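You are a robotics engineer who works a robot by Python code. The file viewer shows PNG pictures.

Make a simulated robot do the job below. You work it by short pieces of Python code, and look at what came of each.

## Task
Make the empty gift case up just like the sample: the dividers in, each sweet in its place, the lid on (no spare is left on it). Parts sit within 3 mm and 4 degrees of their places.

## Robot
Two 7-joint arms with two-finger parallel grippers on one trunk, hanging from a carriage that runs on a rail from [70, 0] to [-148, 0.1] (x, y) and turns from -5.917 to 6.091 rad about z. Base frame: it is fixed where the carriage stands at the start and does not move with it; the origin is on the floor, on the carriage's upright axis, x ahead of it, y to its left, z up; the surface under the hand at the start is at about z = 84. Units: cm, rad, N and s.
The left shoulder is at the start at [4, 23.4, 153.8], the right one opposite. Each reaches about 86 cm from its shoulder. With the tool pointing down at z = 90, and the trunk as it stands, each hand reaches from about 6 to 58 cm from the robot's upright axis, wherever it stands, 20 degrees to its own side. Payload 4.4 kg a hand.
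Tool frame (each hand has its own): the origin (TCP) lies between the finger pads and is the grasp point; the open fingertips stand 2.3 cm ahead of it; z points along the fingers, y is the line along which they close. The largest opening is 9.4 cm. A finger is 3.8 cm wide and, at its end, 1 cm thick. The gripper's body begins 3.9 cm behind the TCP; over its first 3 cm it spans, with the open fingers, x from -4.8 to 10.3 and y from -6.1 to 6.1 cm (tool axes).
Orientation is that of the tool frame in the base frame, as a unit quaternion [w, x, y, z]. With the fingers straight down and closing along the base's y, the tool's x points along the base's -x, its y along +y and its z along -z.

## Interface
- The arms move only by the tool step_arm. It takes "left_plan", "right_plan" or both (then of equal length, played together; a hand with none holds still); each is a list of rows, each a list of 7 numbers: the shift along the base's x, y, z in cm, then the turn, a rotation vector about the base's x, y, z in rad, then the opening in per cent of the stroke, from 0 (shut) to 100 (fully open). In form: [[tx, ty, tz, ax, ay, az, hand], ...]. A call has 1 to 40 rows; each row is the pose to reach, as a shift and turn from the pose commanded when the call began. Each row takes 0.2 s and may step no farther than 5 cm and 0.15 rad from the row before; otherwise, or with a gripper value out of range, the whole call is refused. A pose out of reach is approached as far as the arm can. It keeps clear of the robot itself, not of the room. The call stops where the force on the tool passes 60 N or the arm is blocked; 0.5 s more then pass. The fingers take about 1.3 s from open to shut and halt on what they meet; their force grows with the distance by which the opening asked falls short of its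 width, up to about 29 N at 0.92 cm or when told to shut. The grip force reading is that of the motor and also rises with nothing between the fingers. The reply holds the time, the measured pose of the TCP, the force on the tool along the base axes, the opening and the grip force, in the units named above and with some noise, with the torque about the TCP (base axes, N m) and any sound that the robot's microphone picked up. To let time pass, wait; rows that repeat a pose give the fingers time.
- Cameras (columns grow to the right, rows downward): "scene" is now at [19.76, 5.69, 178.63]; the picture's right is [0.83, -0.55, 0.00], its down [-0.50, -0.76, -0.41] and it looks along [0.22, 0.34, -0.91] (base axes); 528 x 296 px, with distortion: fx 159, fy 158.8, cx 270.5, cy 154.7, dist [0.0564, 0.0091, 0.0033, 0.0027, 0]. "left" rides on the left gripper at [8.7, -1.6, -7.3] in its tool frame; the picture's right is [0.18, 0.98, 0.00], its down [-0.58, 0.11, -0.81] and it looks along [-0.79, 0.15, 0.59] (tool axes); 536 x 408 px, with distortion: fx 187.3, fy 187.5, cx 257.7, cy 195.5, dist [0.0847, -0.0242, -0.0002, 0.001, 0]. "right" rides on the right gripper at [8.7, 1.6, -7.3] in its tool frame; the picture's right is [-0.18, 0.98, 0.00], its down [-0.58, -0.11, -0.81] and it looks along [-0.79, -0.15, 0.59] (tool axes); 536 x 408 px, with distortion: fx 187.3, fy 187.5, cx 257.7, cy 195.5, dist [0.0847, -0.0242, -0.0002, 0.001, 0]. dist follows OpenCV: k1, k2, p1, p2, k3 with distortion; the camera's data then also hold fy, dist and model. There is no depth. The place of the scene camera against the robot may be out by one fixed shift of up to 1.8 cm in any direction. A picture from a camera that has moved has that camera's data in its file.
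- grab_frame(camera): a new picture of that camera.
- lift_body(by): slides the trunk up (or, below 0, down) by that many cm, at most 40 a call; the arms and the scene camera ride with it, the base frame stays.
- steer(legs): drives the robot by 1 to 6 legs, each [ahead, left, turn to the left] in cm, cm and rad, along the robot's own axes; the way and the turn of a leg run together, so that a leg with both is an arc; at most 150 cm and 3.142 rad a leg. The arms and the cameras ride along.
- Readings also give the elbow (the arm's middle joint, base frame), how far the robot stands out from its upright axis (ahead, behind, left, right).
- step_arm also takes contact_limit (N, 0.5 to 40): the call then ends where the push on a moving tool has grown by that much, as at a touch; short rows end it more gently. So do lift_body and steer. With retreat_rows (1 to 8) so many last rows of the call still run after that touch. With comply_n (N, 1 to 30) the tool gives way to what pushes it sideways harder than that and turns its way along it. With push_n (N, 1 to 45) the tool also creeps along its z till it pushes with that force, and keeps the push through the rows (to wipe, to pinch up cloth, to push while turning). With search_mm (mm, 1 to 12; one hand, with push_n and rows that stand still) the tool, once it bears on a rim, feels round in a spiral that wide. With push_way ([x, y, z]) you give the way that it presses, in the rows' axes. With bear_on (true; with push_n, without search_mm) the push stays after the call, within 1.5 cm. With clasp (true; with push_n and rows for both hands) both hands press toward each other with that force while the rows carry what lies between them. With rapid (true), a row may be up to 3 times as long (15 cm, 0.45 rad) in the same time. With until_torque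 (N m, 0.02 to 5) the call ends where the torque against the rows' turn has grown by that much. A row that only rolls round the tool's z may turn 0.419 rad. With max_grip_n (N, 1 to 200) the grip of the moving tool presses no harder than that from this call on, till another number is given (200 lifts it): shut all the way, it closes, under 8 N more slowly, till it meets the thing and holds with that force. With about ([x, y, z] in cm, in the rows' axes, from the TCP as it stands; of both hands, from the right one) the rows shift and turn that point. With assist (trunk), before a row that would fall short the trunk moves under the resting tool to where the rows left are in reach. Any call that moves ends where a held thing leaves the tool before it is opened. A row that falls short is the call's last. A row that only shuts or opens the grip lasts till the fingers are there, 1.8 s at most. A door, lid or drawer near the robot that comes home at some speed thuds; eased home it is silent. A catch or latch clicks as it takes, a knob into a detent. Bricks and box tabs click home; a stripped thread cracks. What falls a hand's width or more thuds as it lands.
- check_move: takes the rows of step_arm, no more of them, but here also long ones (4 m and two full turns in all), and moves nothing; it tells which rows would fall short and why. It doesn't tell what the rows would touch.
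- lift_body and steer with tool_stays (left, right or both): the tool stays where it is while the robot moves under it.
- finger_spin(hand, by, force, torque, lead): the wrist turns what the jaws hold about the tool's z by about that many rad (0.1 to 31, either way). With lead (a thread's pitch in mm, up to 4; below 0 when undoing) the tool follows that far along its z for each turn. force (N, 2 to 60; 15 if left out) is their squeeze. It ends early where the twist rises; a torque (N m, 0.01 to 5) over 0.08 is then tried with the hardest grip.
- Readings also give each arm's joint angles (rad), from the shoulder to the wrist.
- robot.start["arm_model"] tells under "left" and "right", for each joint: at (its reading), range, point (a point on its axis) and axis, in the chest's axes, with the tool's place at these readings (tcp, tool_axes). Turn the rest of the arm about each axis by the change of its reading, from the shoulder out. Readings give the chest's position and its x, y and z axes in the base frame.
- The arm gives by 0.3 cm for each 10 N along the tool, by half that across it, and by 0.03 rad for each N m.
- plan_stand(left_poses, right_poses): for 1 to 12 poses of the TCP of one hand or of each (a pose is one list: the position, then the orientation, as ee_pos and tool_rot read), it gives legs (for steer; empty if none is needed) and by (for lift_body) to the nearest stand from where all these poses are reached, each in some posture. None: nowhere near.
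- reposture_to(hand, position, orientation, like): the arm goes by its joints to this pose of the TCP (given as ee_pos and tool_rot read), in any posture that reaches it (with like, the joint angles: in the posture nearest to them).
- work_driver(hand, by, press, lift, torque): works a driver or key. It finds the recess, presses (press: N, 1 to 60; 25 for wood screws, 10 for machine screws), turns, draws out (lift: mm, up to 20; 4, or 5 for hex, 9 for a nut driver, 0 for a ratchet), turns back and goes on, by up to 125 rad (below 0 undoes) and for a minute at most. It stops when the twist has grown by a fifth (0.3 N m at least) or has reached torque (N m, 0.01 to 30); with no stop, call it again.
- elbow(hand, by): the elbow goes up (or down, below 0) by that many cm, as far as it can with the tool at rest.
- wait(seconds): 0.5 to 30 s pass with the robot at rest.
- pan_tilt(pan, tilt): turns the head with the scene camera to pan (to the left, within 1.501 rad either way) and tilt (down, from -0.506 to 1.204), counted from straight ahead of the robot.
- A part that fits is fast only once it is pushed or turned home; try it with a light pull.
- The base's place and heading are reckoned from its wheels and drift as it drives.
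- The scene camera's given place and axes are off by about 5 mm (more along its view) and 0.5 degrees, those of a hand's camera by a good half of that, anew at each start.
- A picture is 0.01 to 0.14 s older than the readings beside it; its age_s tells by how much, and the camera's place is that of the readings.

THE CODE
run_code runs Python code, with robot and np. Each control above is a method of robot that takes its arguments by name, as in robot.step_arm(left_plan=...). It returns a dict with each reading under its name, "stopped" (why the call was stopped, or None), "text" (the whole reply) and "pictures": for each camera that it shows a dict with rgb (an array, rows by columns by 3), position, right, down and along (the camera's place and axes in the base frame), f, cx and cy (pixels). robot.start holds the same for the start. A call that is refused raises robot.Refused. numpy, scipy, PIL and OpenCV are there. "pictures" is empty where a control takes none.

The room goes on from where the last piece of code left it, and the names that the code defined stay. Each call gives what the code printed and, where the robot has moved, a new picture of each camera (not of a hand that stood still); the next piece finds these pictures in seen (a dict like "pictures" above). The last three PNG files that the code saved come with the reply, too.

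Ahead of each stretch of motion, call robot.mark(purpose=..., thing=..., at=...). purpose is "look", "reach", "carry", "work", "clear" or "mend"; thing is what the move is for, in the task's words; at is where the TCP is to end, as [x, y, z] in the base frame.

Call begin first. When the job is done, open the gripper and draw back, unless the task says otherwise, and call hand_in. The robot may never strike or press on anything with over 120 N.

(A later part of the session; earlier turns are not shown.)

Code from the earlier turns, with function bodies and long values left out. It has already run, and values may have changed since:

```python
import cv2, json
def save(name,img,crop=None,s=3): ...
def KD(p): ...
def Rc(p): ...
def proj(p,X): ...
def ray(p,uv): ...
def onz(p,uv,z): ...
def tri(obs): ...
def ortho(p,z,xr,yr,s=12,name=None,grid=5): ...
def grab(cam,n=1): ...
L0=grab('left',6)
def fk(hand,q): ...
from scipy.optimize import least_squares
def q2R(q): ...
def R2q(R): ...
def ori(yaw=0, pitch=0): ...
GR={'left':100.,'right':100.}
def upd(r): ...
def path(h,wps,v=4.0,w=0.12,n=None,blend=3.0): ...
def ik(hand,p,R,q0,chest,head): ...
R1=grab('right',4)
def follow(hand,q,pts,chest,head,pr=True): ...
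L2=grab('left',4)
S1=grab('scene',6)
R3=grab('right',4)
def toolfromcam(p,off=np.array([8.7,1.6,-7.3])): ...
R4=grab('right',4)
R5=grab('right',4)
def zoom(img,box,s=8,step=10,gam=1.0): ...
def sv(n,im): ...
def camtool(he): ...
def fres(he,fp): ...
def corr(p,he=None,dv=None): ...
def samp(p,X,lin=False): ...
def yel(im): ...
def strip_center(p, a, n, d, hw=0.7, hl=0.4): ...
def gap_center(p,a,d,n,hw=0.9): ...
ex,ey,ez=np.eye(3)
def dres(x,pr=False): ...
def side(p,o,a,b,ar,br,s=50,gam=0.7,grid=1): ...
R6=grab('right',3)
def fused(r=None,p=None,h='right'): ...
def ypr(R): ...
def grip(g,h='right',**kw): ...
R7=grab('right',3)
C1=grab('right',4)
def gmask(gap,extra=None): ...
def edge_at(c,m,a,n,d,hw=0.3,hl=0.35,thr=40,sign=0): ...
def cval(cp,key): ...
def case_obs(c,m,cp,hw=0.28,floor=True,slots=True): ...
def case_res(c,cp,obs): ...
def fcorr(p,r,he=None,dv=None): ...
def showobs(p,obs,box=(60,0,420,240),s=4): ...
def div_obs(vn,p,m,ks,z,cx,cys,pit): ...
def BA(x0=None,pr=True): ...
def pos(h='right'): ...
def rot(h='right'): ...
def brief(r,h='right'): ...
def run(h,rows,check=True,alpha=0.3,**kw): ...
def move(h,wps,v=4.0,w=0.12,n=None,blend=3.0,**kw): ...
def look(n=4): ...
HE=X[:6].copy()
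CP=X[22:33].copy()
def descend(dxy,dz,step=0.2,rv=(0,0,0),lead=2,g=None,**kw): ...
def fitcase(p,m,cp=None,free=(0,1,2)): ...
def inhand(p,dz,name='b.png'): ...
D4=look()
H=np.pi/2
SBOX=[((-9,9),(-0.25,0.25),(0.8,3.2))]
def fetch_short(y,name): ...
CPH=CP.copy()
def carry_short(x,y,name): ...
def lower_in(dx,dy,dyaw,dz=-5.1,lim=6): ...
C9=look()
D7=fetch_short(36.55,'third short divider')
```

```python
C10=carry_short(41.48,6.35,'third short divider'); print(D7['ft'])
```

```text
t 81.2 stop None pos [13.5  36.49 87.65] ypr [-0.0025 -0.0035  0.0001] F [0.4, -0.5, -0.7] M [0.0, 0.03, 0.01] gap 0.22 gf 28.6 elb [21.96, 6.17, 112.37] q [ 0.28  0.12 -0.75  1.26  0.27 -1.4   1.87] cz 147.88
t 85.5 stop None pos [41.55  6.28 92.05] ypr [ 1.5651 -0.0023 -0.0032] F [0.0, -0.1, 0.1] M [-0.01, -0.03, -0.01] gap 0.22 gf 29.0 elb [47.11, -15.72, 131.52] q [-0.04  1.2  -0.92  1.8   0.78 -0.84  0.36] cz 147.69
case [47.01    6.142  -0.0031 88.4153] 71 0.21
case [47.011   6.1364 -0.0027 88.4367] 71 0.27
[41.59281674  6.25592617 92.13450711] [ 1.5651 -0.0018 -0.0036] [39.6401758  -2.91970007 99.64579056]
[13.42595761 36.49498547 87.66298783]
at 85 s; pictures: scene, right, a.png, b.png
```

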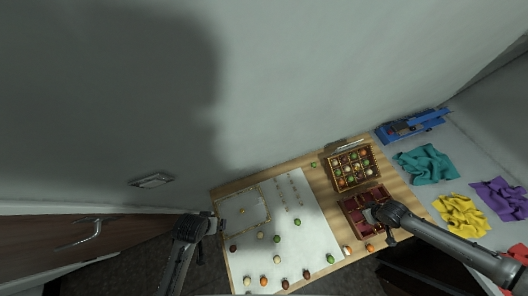

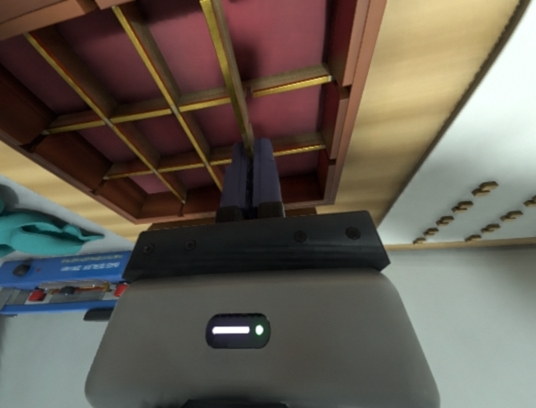

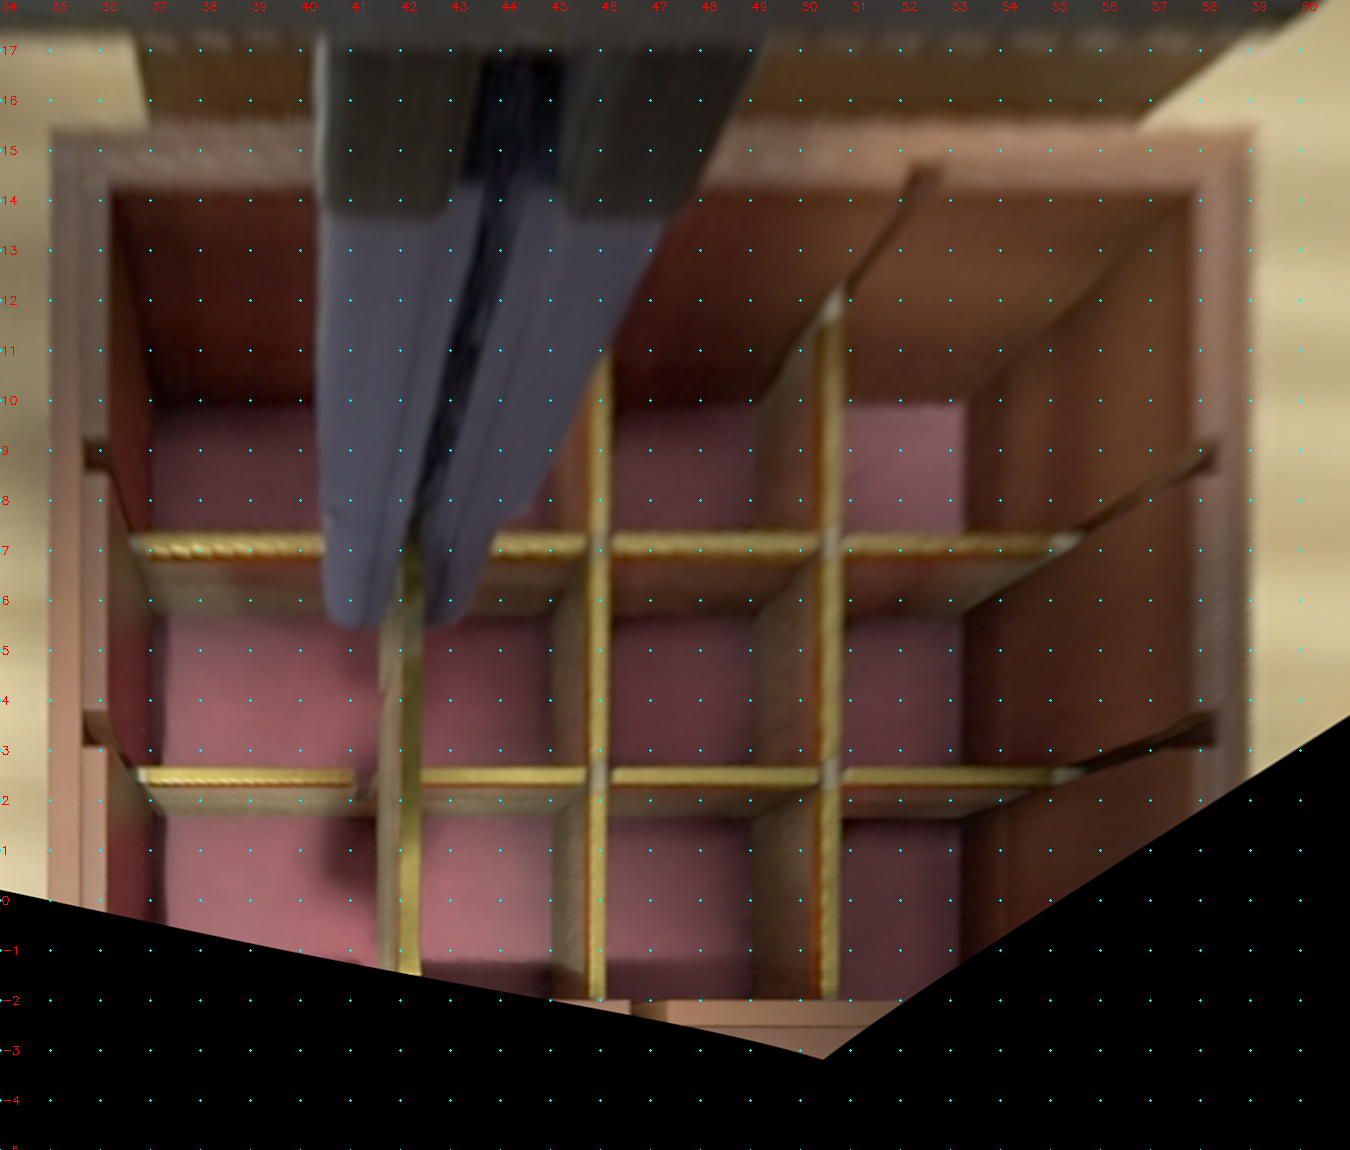

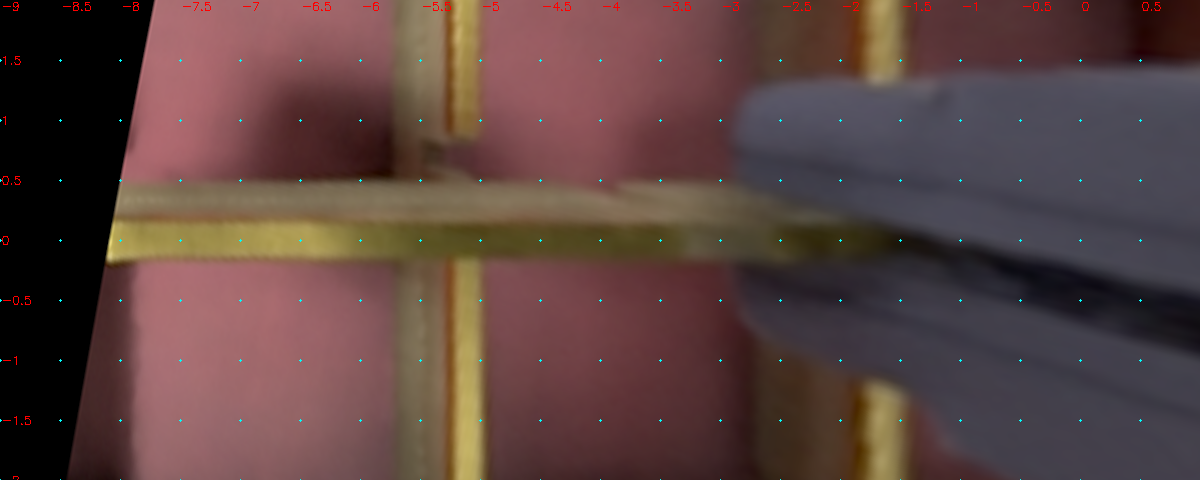

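```python
r=lower_in(0.02,0.02,0.002)
C11=look()
sv('a.png',side(fcorr(C11,None),(0,0,86.45),ex,ey,(34,61),(-5,18),50))
sv('b.png',zoom(C1['rgb'],(340,40,536,270),6,step=0,gam=0.8))
sv('c.png',zoom(L0['rgb'],(90,0,290,180),7,step=10,gam=0.8))
```

```text
t 90.8 stop stopped in row 24 (right hand): the force on the tool changed by as much as was asked; the commanded pose now lies on the row's line, as far along as the tool got pos [41.59  6.37 87.47] ypr [ 1.5707 -0.0046 -0.0027] F [-2.1, 0.2, 1.1] M [0.0, 0.06, -0.1] gap 0.22 gf 29.1 elb [45.29, -15.11, 128.22] q [-0.03  1.09 -0.94  1.64  0.77 -0.79  0.28] cz 147.68
   > stopped in row 24 (right hand): the force on the tool changed by as much as was asked; the commanded pose now lies on the row's line, as far along as the tool got
at 91 s; pictures: scene, right, a.png, b.png, c.png
```

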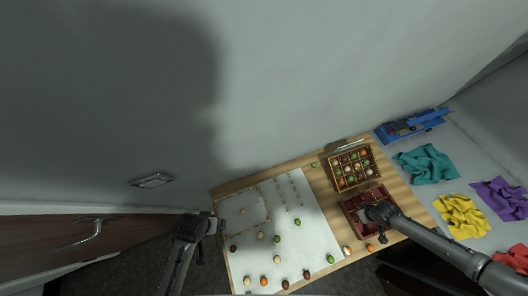

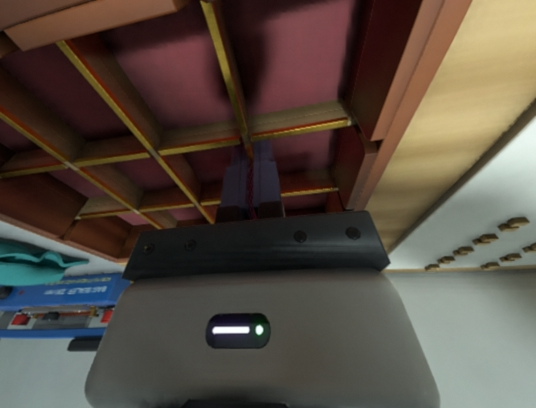

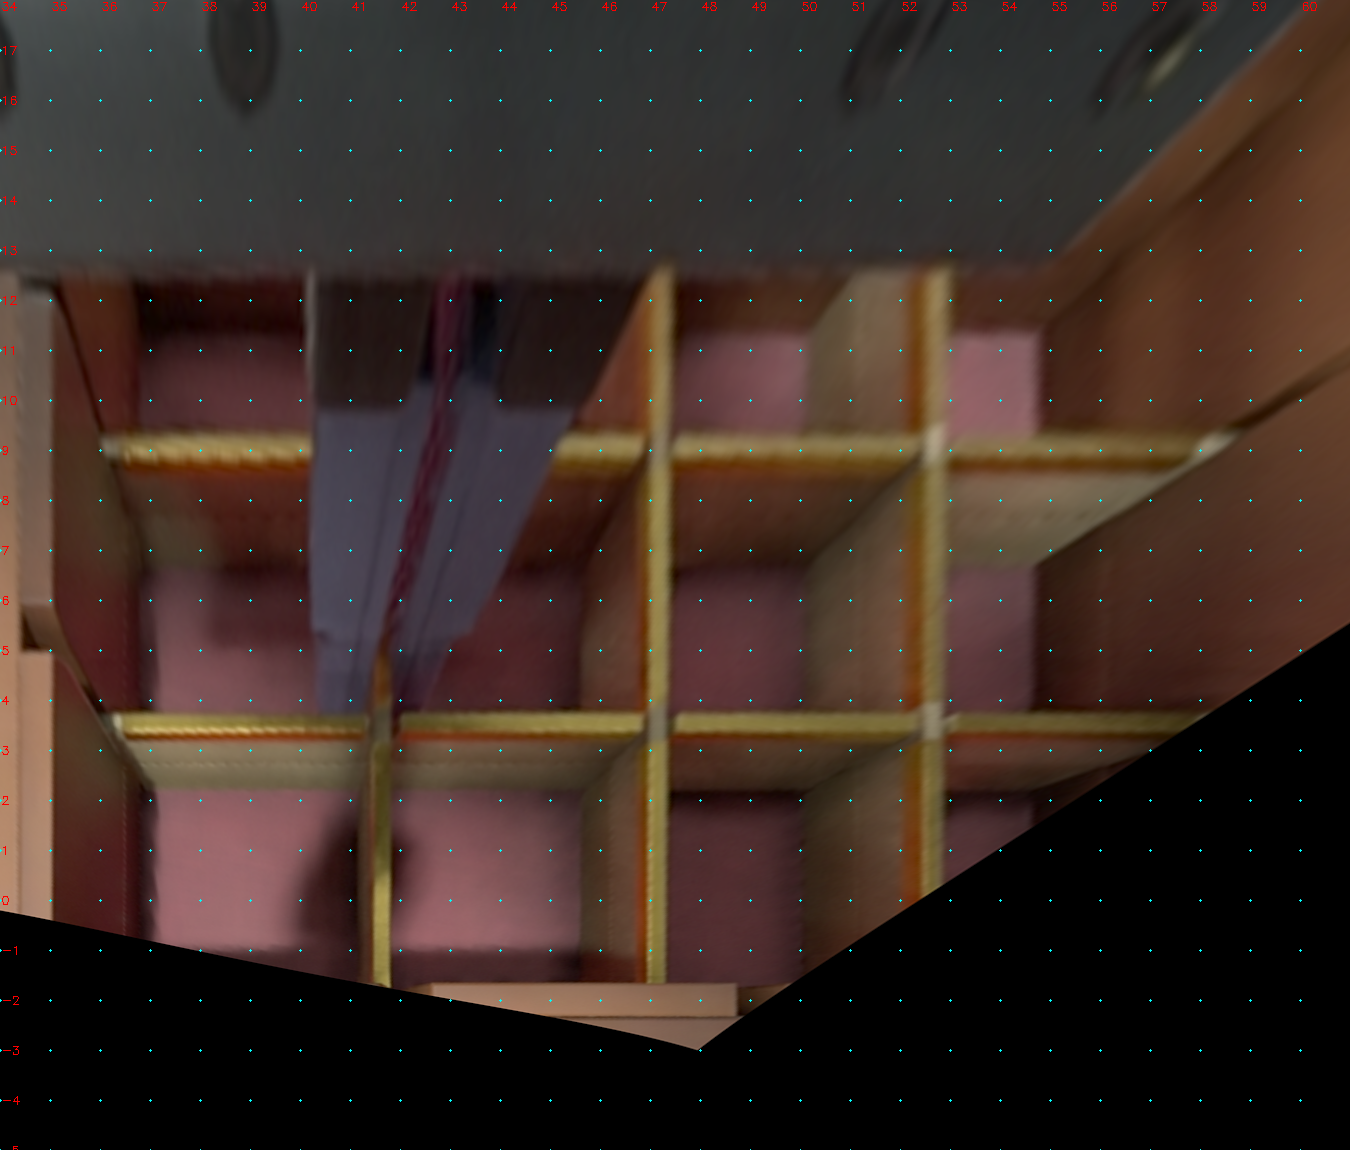

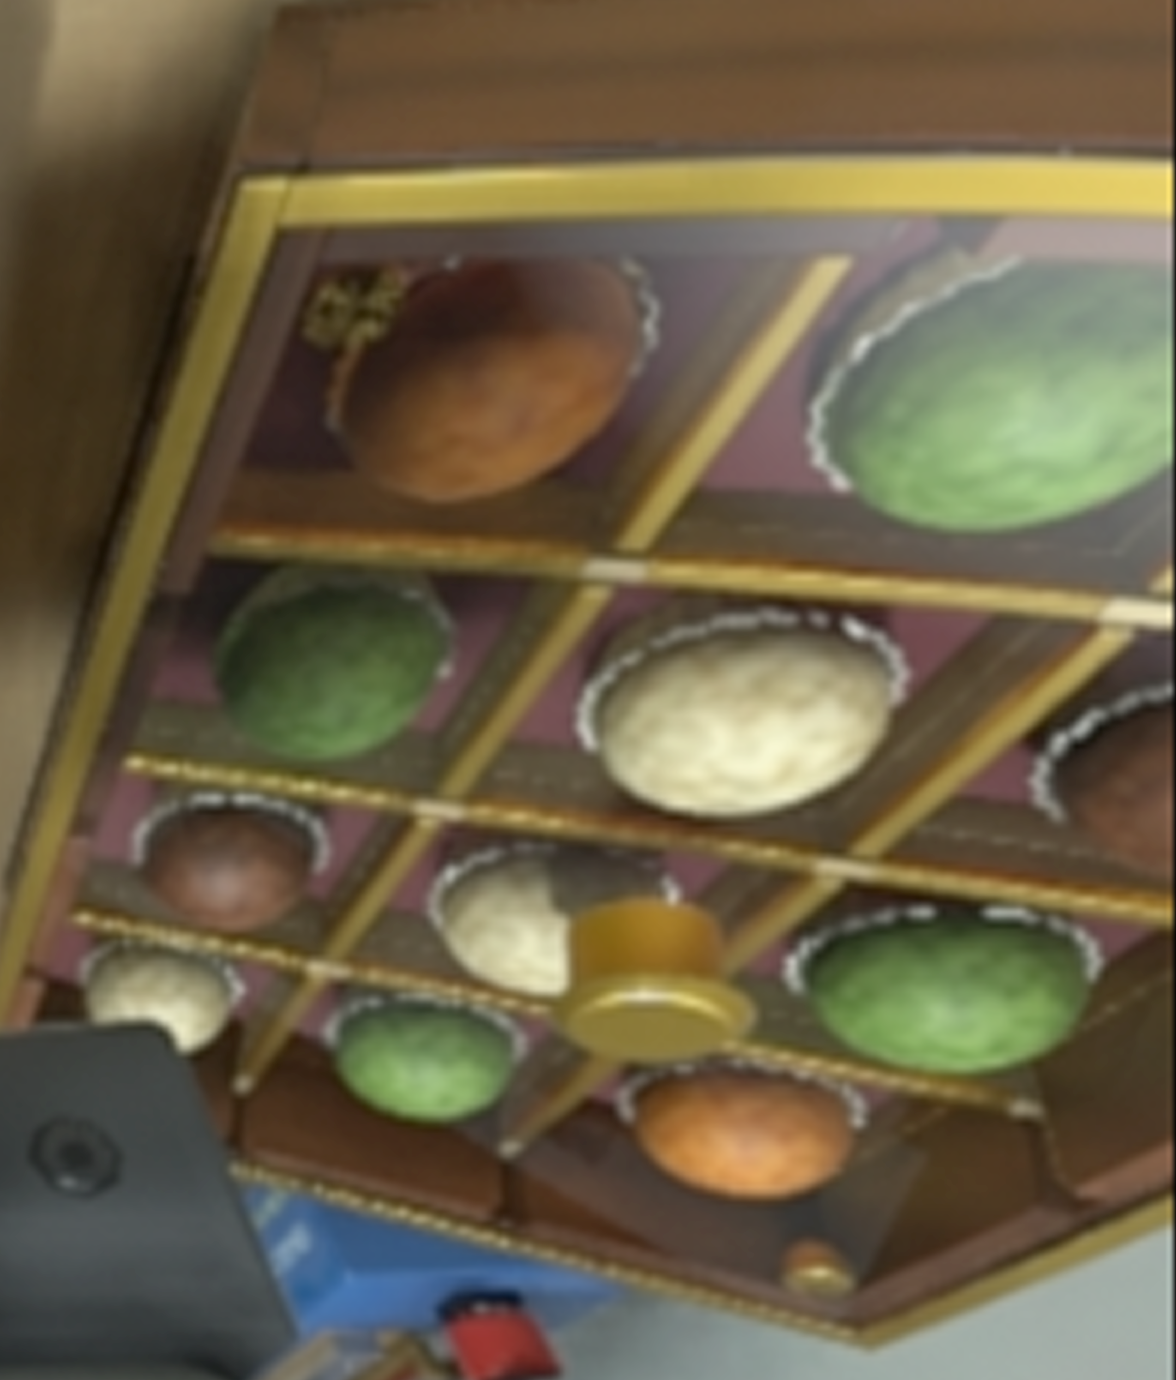

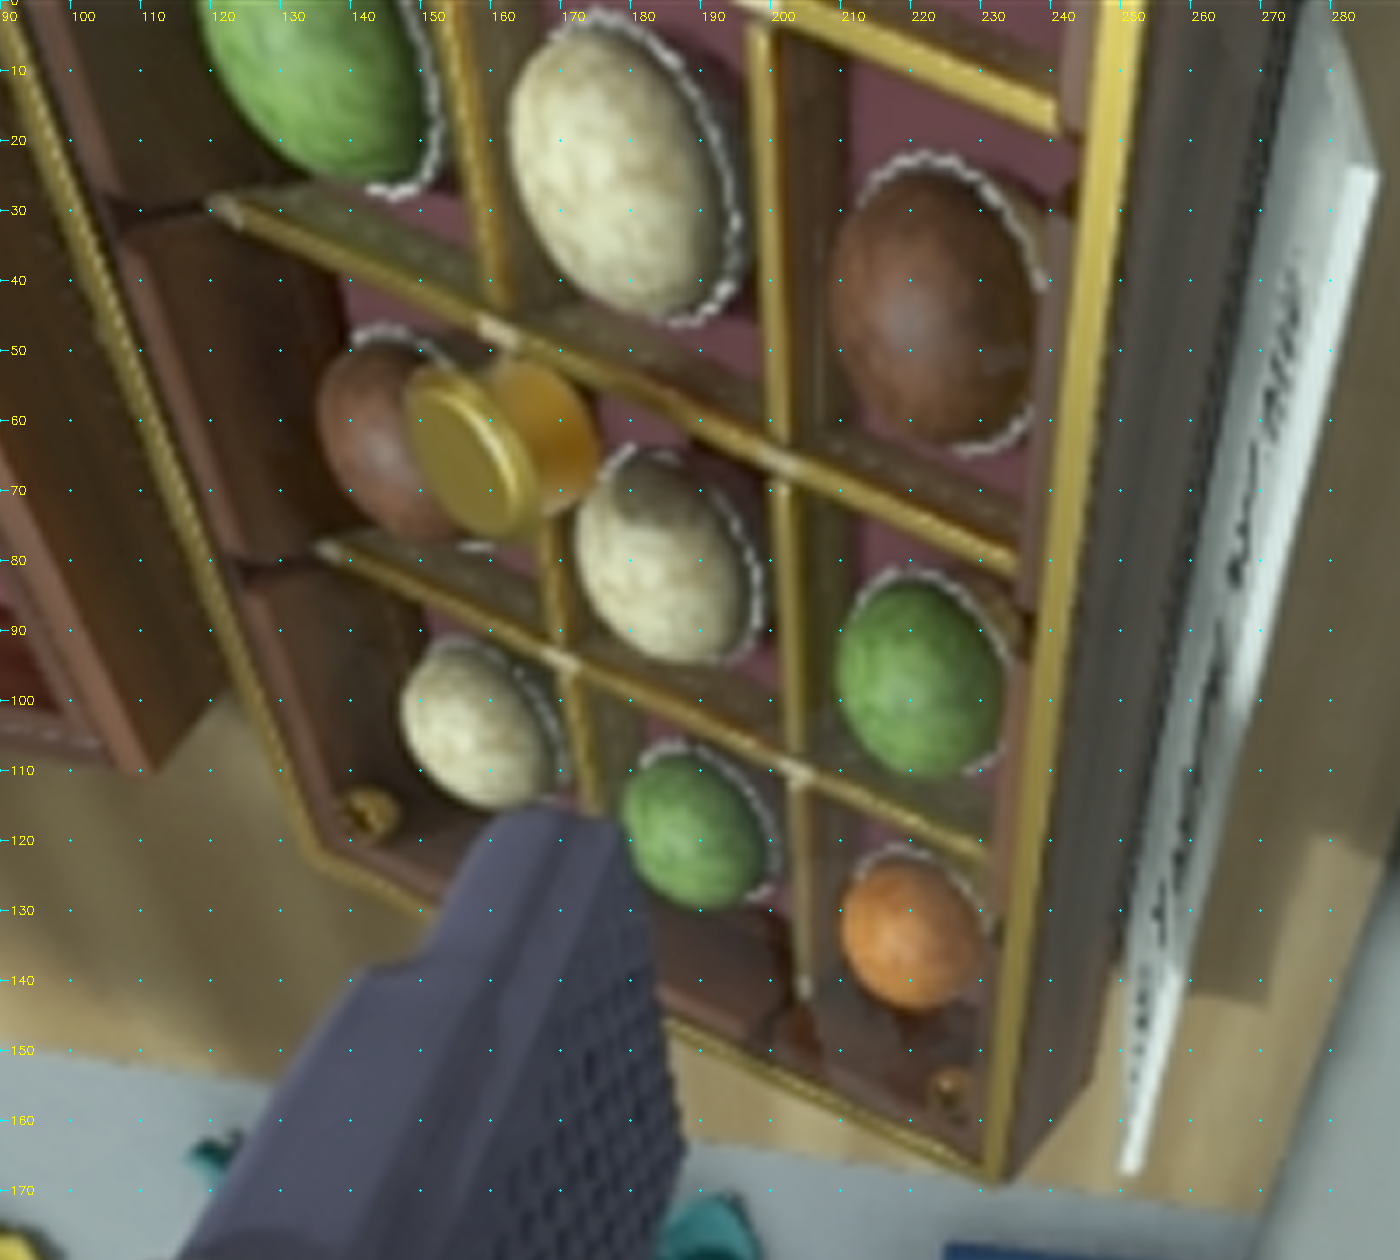

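```python
def persp(p,X,fov=2.8,n=420,gam=0.8):
    # virtual pinhole view looking at X, upright; fov = half width in cm at X
    d=np.array(X,float)-p['position']; D=np.linalg.norm(d); d/=D
    r=np.cross(d,ez); r/=np.linalg.norm(r); u=np.cross(r,d)
    t=np.linspace(-fov,fov,n)
    im,ok=samp(p,np.array(X,float)+t[None,:,None]*r-t[:,None,None]*u)
    im=np.ascontiguousarray((255*(np.clip(im,0,255)/255)**gam).astype(np.uint8))
    for a in range(-int(fov),int(fov)+1):
        for b in range(-int(fov),int(fov)+1): cv2.circle(im,(int((a+fov)/2/fov*(n-1)),int((b+fov)/2/fov*(n-1))),1,(0,255,255),-1)
    return im
G=[11.9,13.4,86.0]
sv('a.png',np.vstack([np.hstack([persp(fcorr(p,None),G) for p in (R3,R5,R6)]),np.hstack([persp(fcorr(D4,None),G),persp(fcorr(D4,None),[18.9,-4.9,86]),persp(L2,[27.7,-4.8,85.8])])]))
```

```text
at 91 s; pictures: a.png
```

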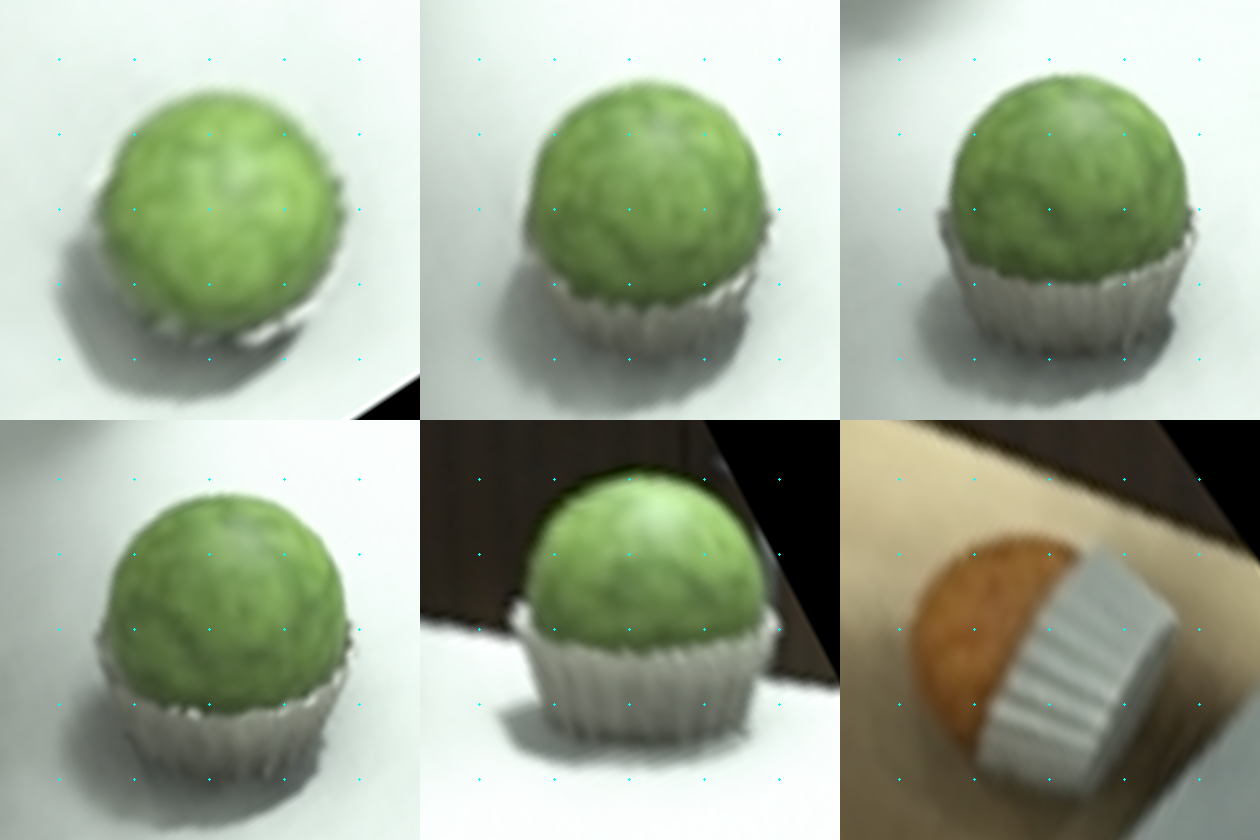

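```python
def toolview(p,x=1.8,yr=(-3.5,3.5),zr=(-3,3),s=120):
    c=camtool(HE); c['rgb']=p['rgb']
    return side(c,(x,0,0),ey,-ez,yr,zr,s,grid=0.5)
sv('a.png',np.hstack([toolview(R5,1.76,(-3,3)),toolview(R7,1.76,(-2.5,2.5))]))
def ball(c,X,R=1.58,m=None,arc=100,hw=0.45,full=False,show=False):
    X=np.array(X,float)
    for it in range(3):
        d=X-c['position']; D=np.linalg.norm(d); d/=D
        r=np.cross(d,ez); r/=np.linalg.norm(r); u=np.cross(r,d); pts=[];uvs=[]
        for a in np.radians(np.linspace(-arc,arc,31)):
            n=np.sin(a)*r+np.cos(a)*u; t=np.cos(a)*r-np.sin(a)*u
            e=edge_at(c,m,X+R*n,n,t,hw=hw if it==0 else 0.25,hl=0.06,thr=40)
            if e: uvs.append(e[0])
        if len(uvs)<8: return None
        rays=ray(c,np.array(uvs))
        def f(x):
            dd=d+x[0]*r+x[1]*u; dd/=np.linalg.norm(dd)
            return (np.arccos(rays@dd)-x[2])*D
        s=least_squares(f,[0,0,R/D],loss='cauchy',f_scale=0.03)
        dd=d+s.x[0]*r+s.x[1]*u; dd/=np.linalg.norm(dd); X=c['position']+dd*D
        if it<2: R=np.clip(np.tan(s.x[2])*D,1.3,1.9)
    return dict(dir=dd,ang=s.x[2],uv=proj(c,X),n=len(uvs),err=np.median(abs(s.fun)),pts=np.array(uvs),c=c)
Bs=[ball(fcorr(p,None),[12.0,13.3,86.2],arc=80) for p in (R3,R4,R5,R6,R7,D4)]
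XB,e=tri([(b['c'],b['uv']) for b in Bs]); print(XB,e)
for b in Bs: print(b['n'],round(b['err'],3),round(np.sin(b['ang'])*np.linalg.norm(XB-b['c']['position']),3))
sv('b.png',side(fcorr(D4,None),(0,0,84.55),ex,ey,(8,17),(9,18),80))
```

```text
[11.61433398 13.41010941 86.40302929] [array([-0.3, -1.4]), array([-0.1,  0.9]), array([-0.2,  0.2]), array([-0.2,  0.6]), array([ 1.4, -0.3]), array([ 0.2, -0.1])]
31 0.008 1.517
31 0.008 1.532
31 0.007 1.523
31 0.006 1.53
31 0.004 1.531
31 0.006 1.536
at 91 s; pictures: a.png, b.png
```

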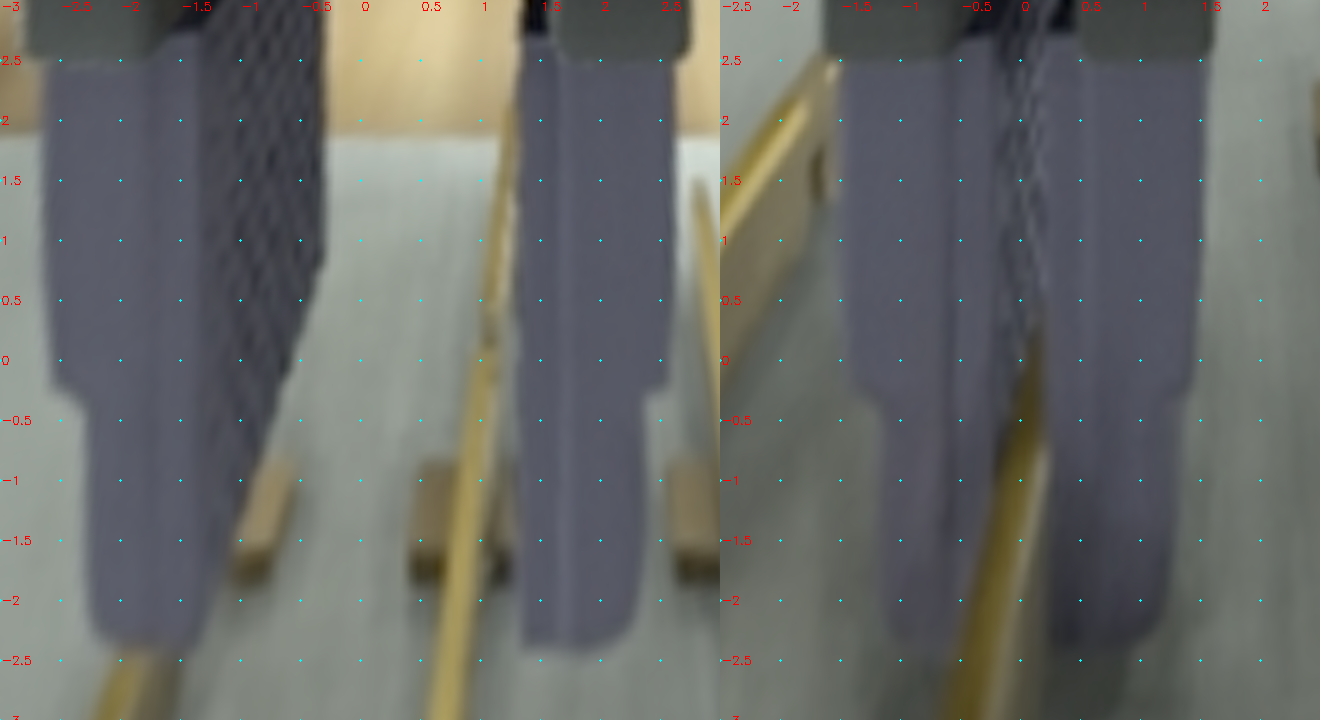

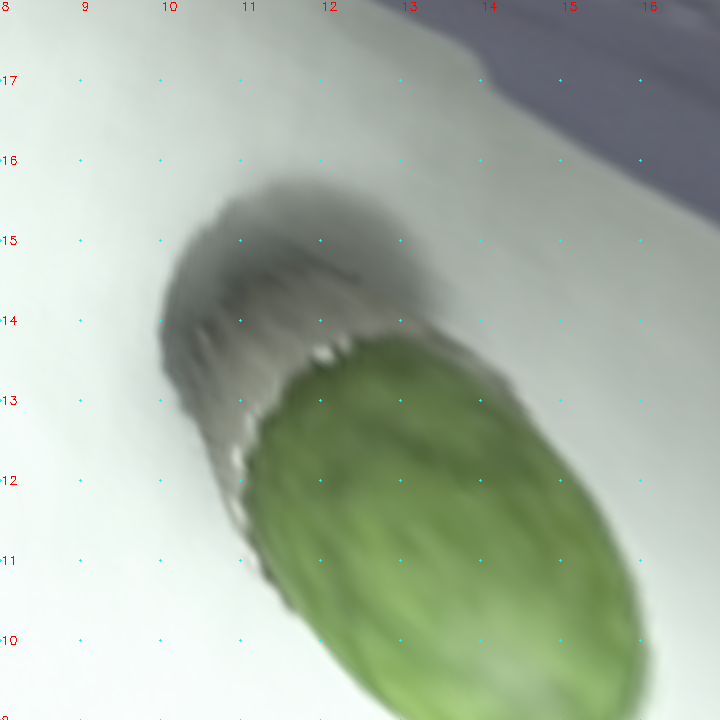

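```python
S2=grab('scene',6)
SW0={'G1':(11.6,14.3),'G2':(19.1,-4.7),'G3':(-0.6,11.1),'G4':(32.9,38),'W1':(-7.6,15.6),'W2':(-3.7,3.8),'W3':(-18.8,1.4),'W4':(-19.9,-4.0),'B1':(6.4,-6.0),'B2':(-3.7,-5.7),'B3':(-21.3,15.1),'O2':(-12.1,-1.3)}
SW={}
for k,v in SW0.items():
    b=ball(S1,[v[0],v[1],85],R=1.65,arc=175,hw=0.8)
    P=onz(S1,b['uv'],86.3) if b else onz(S1,proj(S1,[v[0],v[1],85]),86.3)
    SW[k]=P; print(k,P.round(2),None if b is None else (b['n'],round(b['err'],3)))
for nm,p,g in [('G2',D4,[19,-5.4,86.4]),('G2',R3,[19,-5.4,86.4]),('B1',R3,[6.6,-6.7,86.4]),('G4',R3,[32.6,37.2,86.2]),('O1',R1,[37.8,-7.6,86.2]),('O1',C1,[37.8,-7.6,86.2]),('G4',D4,[32.6,37.2,86.2])]:
    c=fcorr(p,None); b=ball(c,g,R=1.53,arc=80,hw=0.9)
    if b: print(nm,(c['position']+b['dir']*1.53/np.sin(b['ang'])).round(2),onz(c,b['uv'],g[2]).round(2),b['n'],round(b['err'],3))
def tryreach(wps):
    p0,R0=pos(),rot()
    rows=[[*map(float,np.array(p)-p0),*map(float,(R*R0.inv()).as_rotvec()),50.] for p,R in wps]
    return robot.check_move(right_plan=rows)['text'][:170]
for k,P in SW.items():
    for yw in (H,0.8):
        print(k,yw,tryreach([((41.6,6.3,95),ori(H)),((P[0],P[1]-0.9,95),ori(yw)),((P[0],P[1]-0.9,88.5),ori(yw))]))
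```

```text
G1 [11.57 14.37 86.3 ] (26, np.float64(0.024))
G2 [18.84 -4.35 86.3 ] (31, np.float64(0.025))
G3 [-0.55 11.32 86.3 ] (30, np.float64(0.028))
G4 [32.65 38.01 86.3 ] (23, np.float64(0.034))
W1 [-7.7  15.44 86.3 ] (21, np.float64(0.022))
W2 [-3.63  3.97 86.3 ] (28, np.float64(0.022))
W3 [-18.91   1.63  86.3 ] (24, np.float64(0.047))
W4 [-19.72  -3.58  86.3 ] (24, np.float64(0.043))
B1 [ 6.39 -5.75 86.3 ] (27, np.float64(0.022))
B2 [-3.59 -5.4  86.3 ] (31, np.float64(0.031))
B3 [-20.96  15.16  86.3 ] (30, np.float64(0.03))
O2 [-11.85  -1.04  86.3 ] (29, np.float64(0.052))
G2 [18.51 -4.55 86.67] [18.98 -5.43 86.4 ] 23 0.004
G2 [15.41  0.52 92.77] [18.34 -4.99 86.4 ] 17 0.015
B1 [ 6.5  -6.69 86.2 ] [ 6.49 -6.51 86.4 ] 30 0.005
G4 [32.61 36.56 85.85] [32.28 36.37 86.2 ] 14 0.015
O1 [37.69 -7.39 86.41] [37.73 -7.43 86.2 ] 31 0.016
O1 [37.76 -7.47 85.65] [37.5  -6.93 86.2 ] 31 0.011
G4 [28.54 35.26 86.44] [29.24 35.62 86.2 ] 16 0.04
G1 1.5707963267948966 every row is in reach
G1 0.8 every row is in reach
G2 1.5707963267948966 every row is in reach
G2 0.8 every row is in reach
G3 1.5707963267948966 every row is in reach
G3 0.8 every row is in reach
G4 1.5707963267948966 every row is in reach
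G4 0.8 every row is in reach
W1 1.5707963267948966 every row is in reach
W1 0.8 every row is in reach
W2 1.5707963267948966 every row is in reach
W2 0.8 every row is in reach
W3 1.5707963267948966 every row is in reach
W3 0.8 every row is in reach
W4 1.5707963267948966 every row is in reach
W4 0.8 every row is in reach
B1 1.5707963267948966 every row is in reach
B1 0.8 every row is in reach
B2 1.5707963267948966 every row is in reach
B2 0.8 every row is in reach
B3 1.5707963267948966 right hand would fall short: row 2, 3 (row 2: the arm would meet the other arm; short by 0.9 cm and 0.0 rad; another posture of the arm reaches the last pose; with assist
B3 0.8 right hand would fall short: row 2, 3 (row 2: the arm would meet the robot's body; short by 1.1 cm and 0.017 rad; another posture of the arm reaches the last pose; with a
O2 1.5707963267948966 every row is in reach
O2 0.8 every row is in reach
at 91 s; pictures: scene
```

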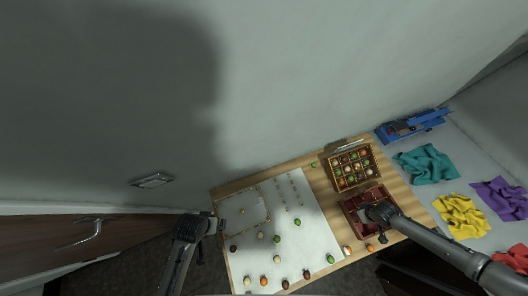

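```python
SWP={k:np.array([v[0],v[1]-0.97,86.4]) for k,v in SW.items()}
SWP['G4']=np.array([32.6,36.9,86.2]); SWP['O1']=np.array([37.7,-7.4,86.2])
def hover_meas(name,gap):
    p=look(); c=fcorr(p,None); m=gmask(gap); g=SWP[name]
    b=ball(c,g,R=1.53,m=m,arc=110,hw=0.7)
    P=onz(c,b['uv'],g[2]); Q=c['position']+b['dir']*1.53/np.sin(b['ang'])
    print(name,'on plane',P.round(2),'by size',Q.round(2),'n',b['n'],'err',round(b['err'],3),'tcp',p['ft'].round(2))
    sv('a.png',showobs(p,[(0,u) for u in b['pts']],(150,0,380,230),4))
    return p,P,Q
p=pos()
robot.mark(purpose='clear',thing='third short divider',at=[float(p[0]),float(p[1]),93])
grip(20)
robot.mark(purpose='reach',thing='green sweet',at=[11.6,13.4,88.6])
move('right',[((p[0],p[1],93.3),ori(H),20),((p[0]-6,p[1]+1.5,95),ori(H),35),((15,12.7,94.5),ori(H),52),((11.6,13.4,92.5),ori(H),52)],v=3.2,blend=2.0)
Hp,P,Q=hover_meas('G1',4.9)
```

```text
t 91.6 stop None pos [41.7   6.3  87.49] ypr [ 1.571  -0.0018 -0.0033] F [-0.7, -0.1, -0.3] M [-0.03, -0.01, -0.02] gap 1.91 gf 0.0 elb [45.29, -15.11, 128.22] q [-0.03  1.09 -0.94  1.64  0.77 -0.79  0.28] cz 147.69
t 94.9 stop None pos [11.62 13.4  92.58] ypr [ 1.5696 -0.0011 -0.0062] F [-0.3, 0.5, -0.7] M [0.01, -0.02, -0.02] gap 4.87 gf 0.0 elb [33.56, -10.28, 115.46] q [-0.    0.6  -1.09  2.    0.26 -1.47  0.77] cz 147.73
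G1 on plane [11.5  13.53 86.4 ] by size [11.44 13.26 86.8 ] n 31 err 0.019 tcp [11.64 13.39 92.58]
at 95 s; pictures: scene, right, a.png
```

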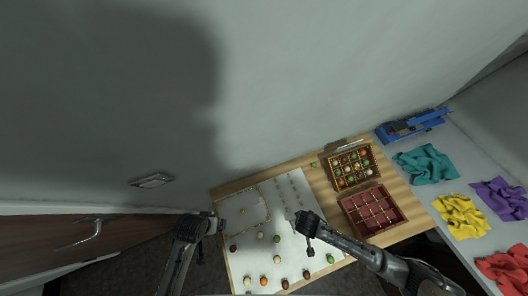

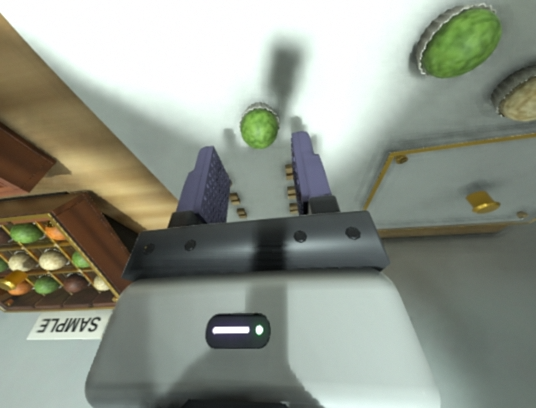

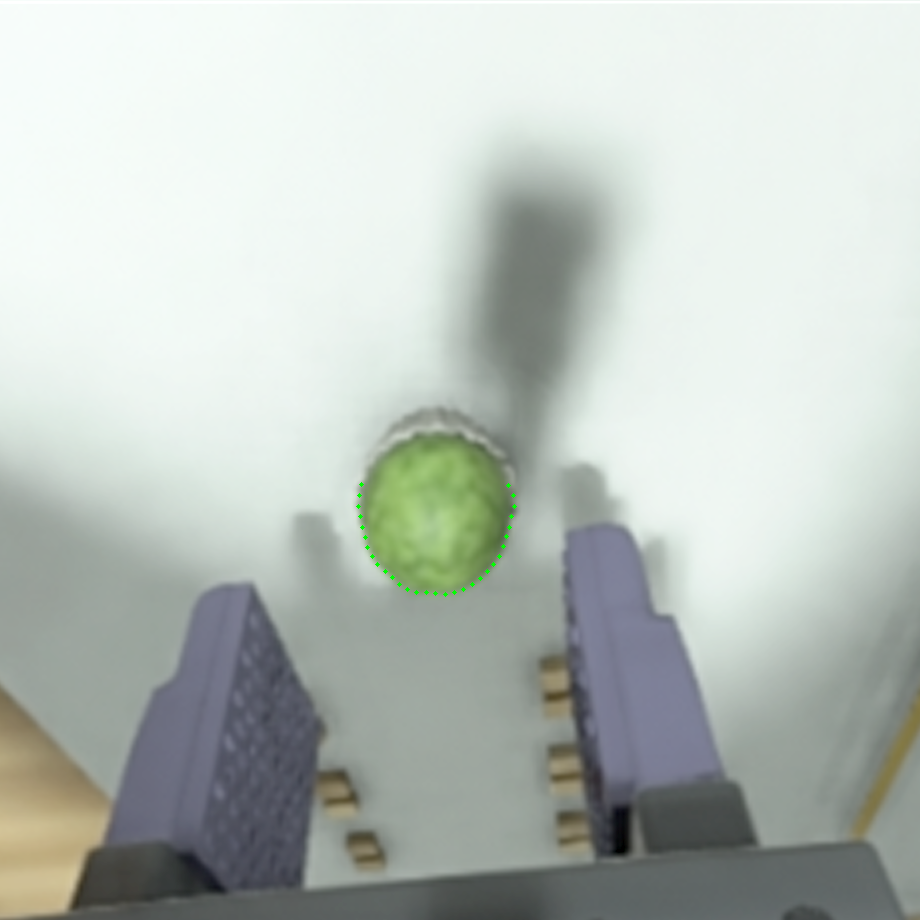

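```python
def pick(p,P,zt,g0=None,force=6):
    d=np.array([P[0]-p['ft'][0],P[1]-p['ft'][1],zt-p['ft'][2]])
    g0=GR['right'] if g0 is None else g0
    rows=[[d[0]*a,d[1]*a,d[2]*b,0,0,0,g0] for a,b in [(.35,.1),(.8,.35),(1,.62),(1,.85),(1,.97),(1,1)]]
    rows.append(rows[-1][:6]+[0.])
    return run('right',[[float(x) for x in r] for r in rows],max_grip_n=force)
r=pick(Hp,P,88.55)
Gp=look(); print(Gp['ft'],ypr(Gp['fR']))
sv('a.png',zoom(Gp['rgb'],(180,100,330,230),8,gam=0.8))
```

```text
t 98.0 stop None pos [11.46 13.49 88.6 ] ypr [ 1.5699  0.     -0.0052] F [0.4, 0.1, 0.0] M [-0.03, 0.02, 0.0] gap 3.31 gf 3.7 elb [31.92, -10.15, 114.49] q [-0.01  0.56 -1.1   1.87  0.24 -1.36  0.74] cz 147.73
[11.48922295 13.51311209 88.62268825] [ 1.5692  0.0008 -0.0052]
at 98 s; pictures: scene, right, a.png
```

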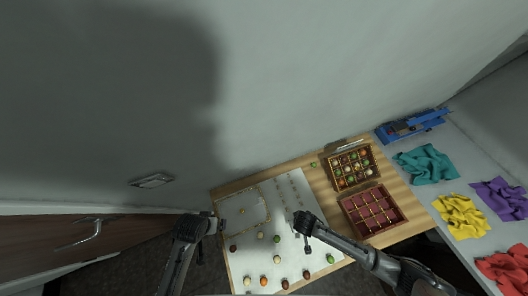

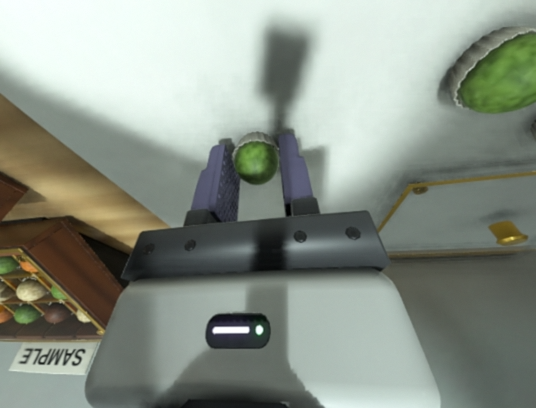

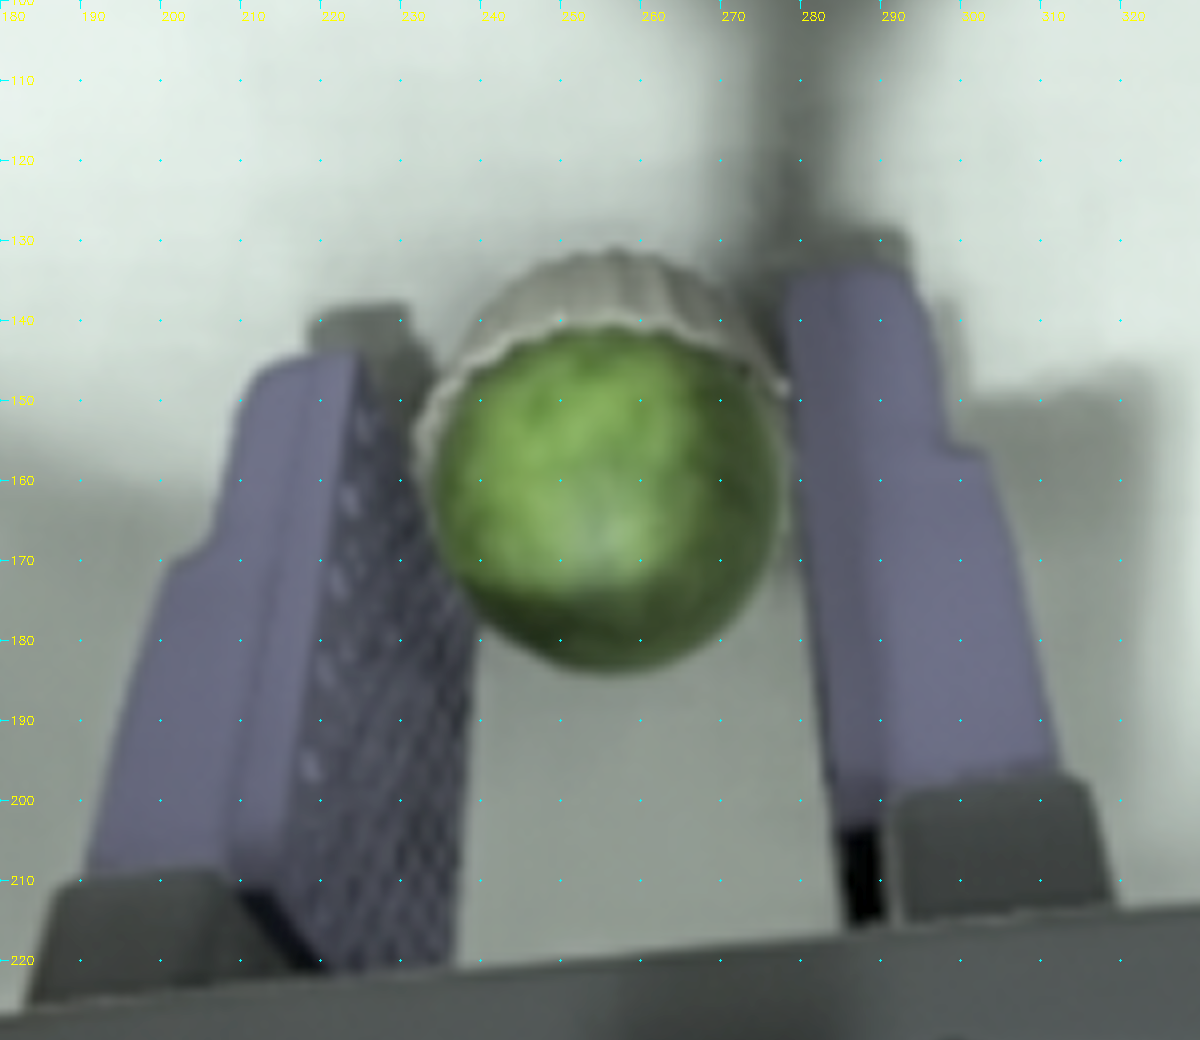

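```python
r=upd(robot.wait(seconds=0.5)); brief(r)
def inball(p,zt=None,show=True):
    c=camtool(HE); c['rgb']=p['rgb']
    # work in a frame with z up so that ball() looks at the upper arc
    F=np.diag([-1.,1,-1]); c2=dict(c); c2['position']=F@c['position']
    for k in('right','down','along'): c2[k]=F@c[k]
    b=ball(c2,[0,0,-2.2],R=1.53,arc=85,hw=0.5)
    t=-c2['position'][1]/b['dir'][1]
    Q=c2['position']+b['dir']*1.53/np.sin(b['ang']); P=onz(c2,b['uv'],-2.2 if zt is None else -zt)
    print('in hand: on plane',P.round(2),'by size',Q.round(2),b['n'],round(b['err'],3))
    if show: sv('b.png',showobs(p,[(0,u) for u in b['pts']],(190,110,320,220),6))
    return P,Q
inball(Gp)
sv('a.png',np.hstack([toolview(Gp,0,(-3,3),(-5,1)),persp(fcorr(Gp,None),[11.5,13.5,86.4],n=720,fov=3)]))
```

```text
t 98.5 stop None pos [11.46 13.49 88.6 ] ypr [ 1.5699  0.     -0.0052] F [0.4, 0.5, 0.3] M [-0.01, -0.01, -0.05] gap 3.31 gf 4.1 elb [31.92, -10.15, 114.49] q [-0.01  0.56 -1.1   1.87  0.24 -1.36  0.74] cz 147.73
in hand: on plane [ 0.14 -0.04 -2.2 ] by size [ 0.38 -0.08 -2.45] 30 0.007
at 99 s; pictures: scene, b.png, a.png
```

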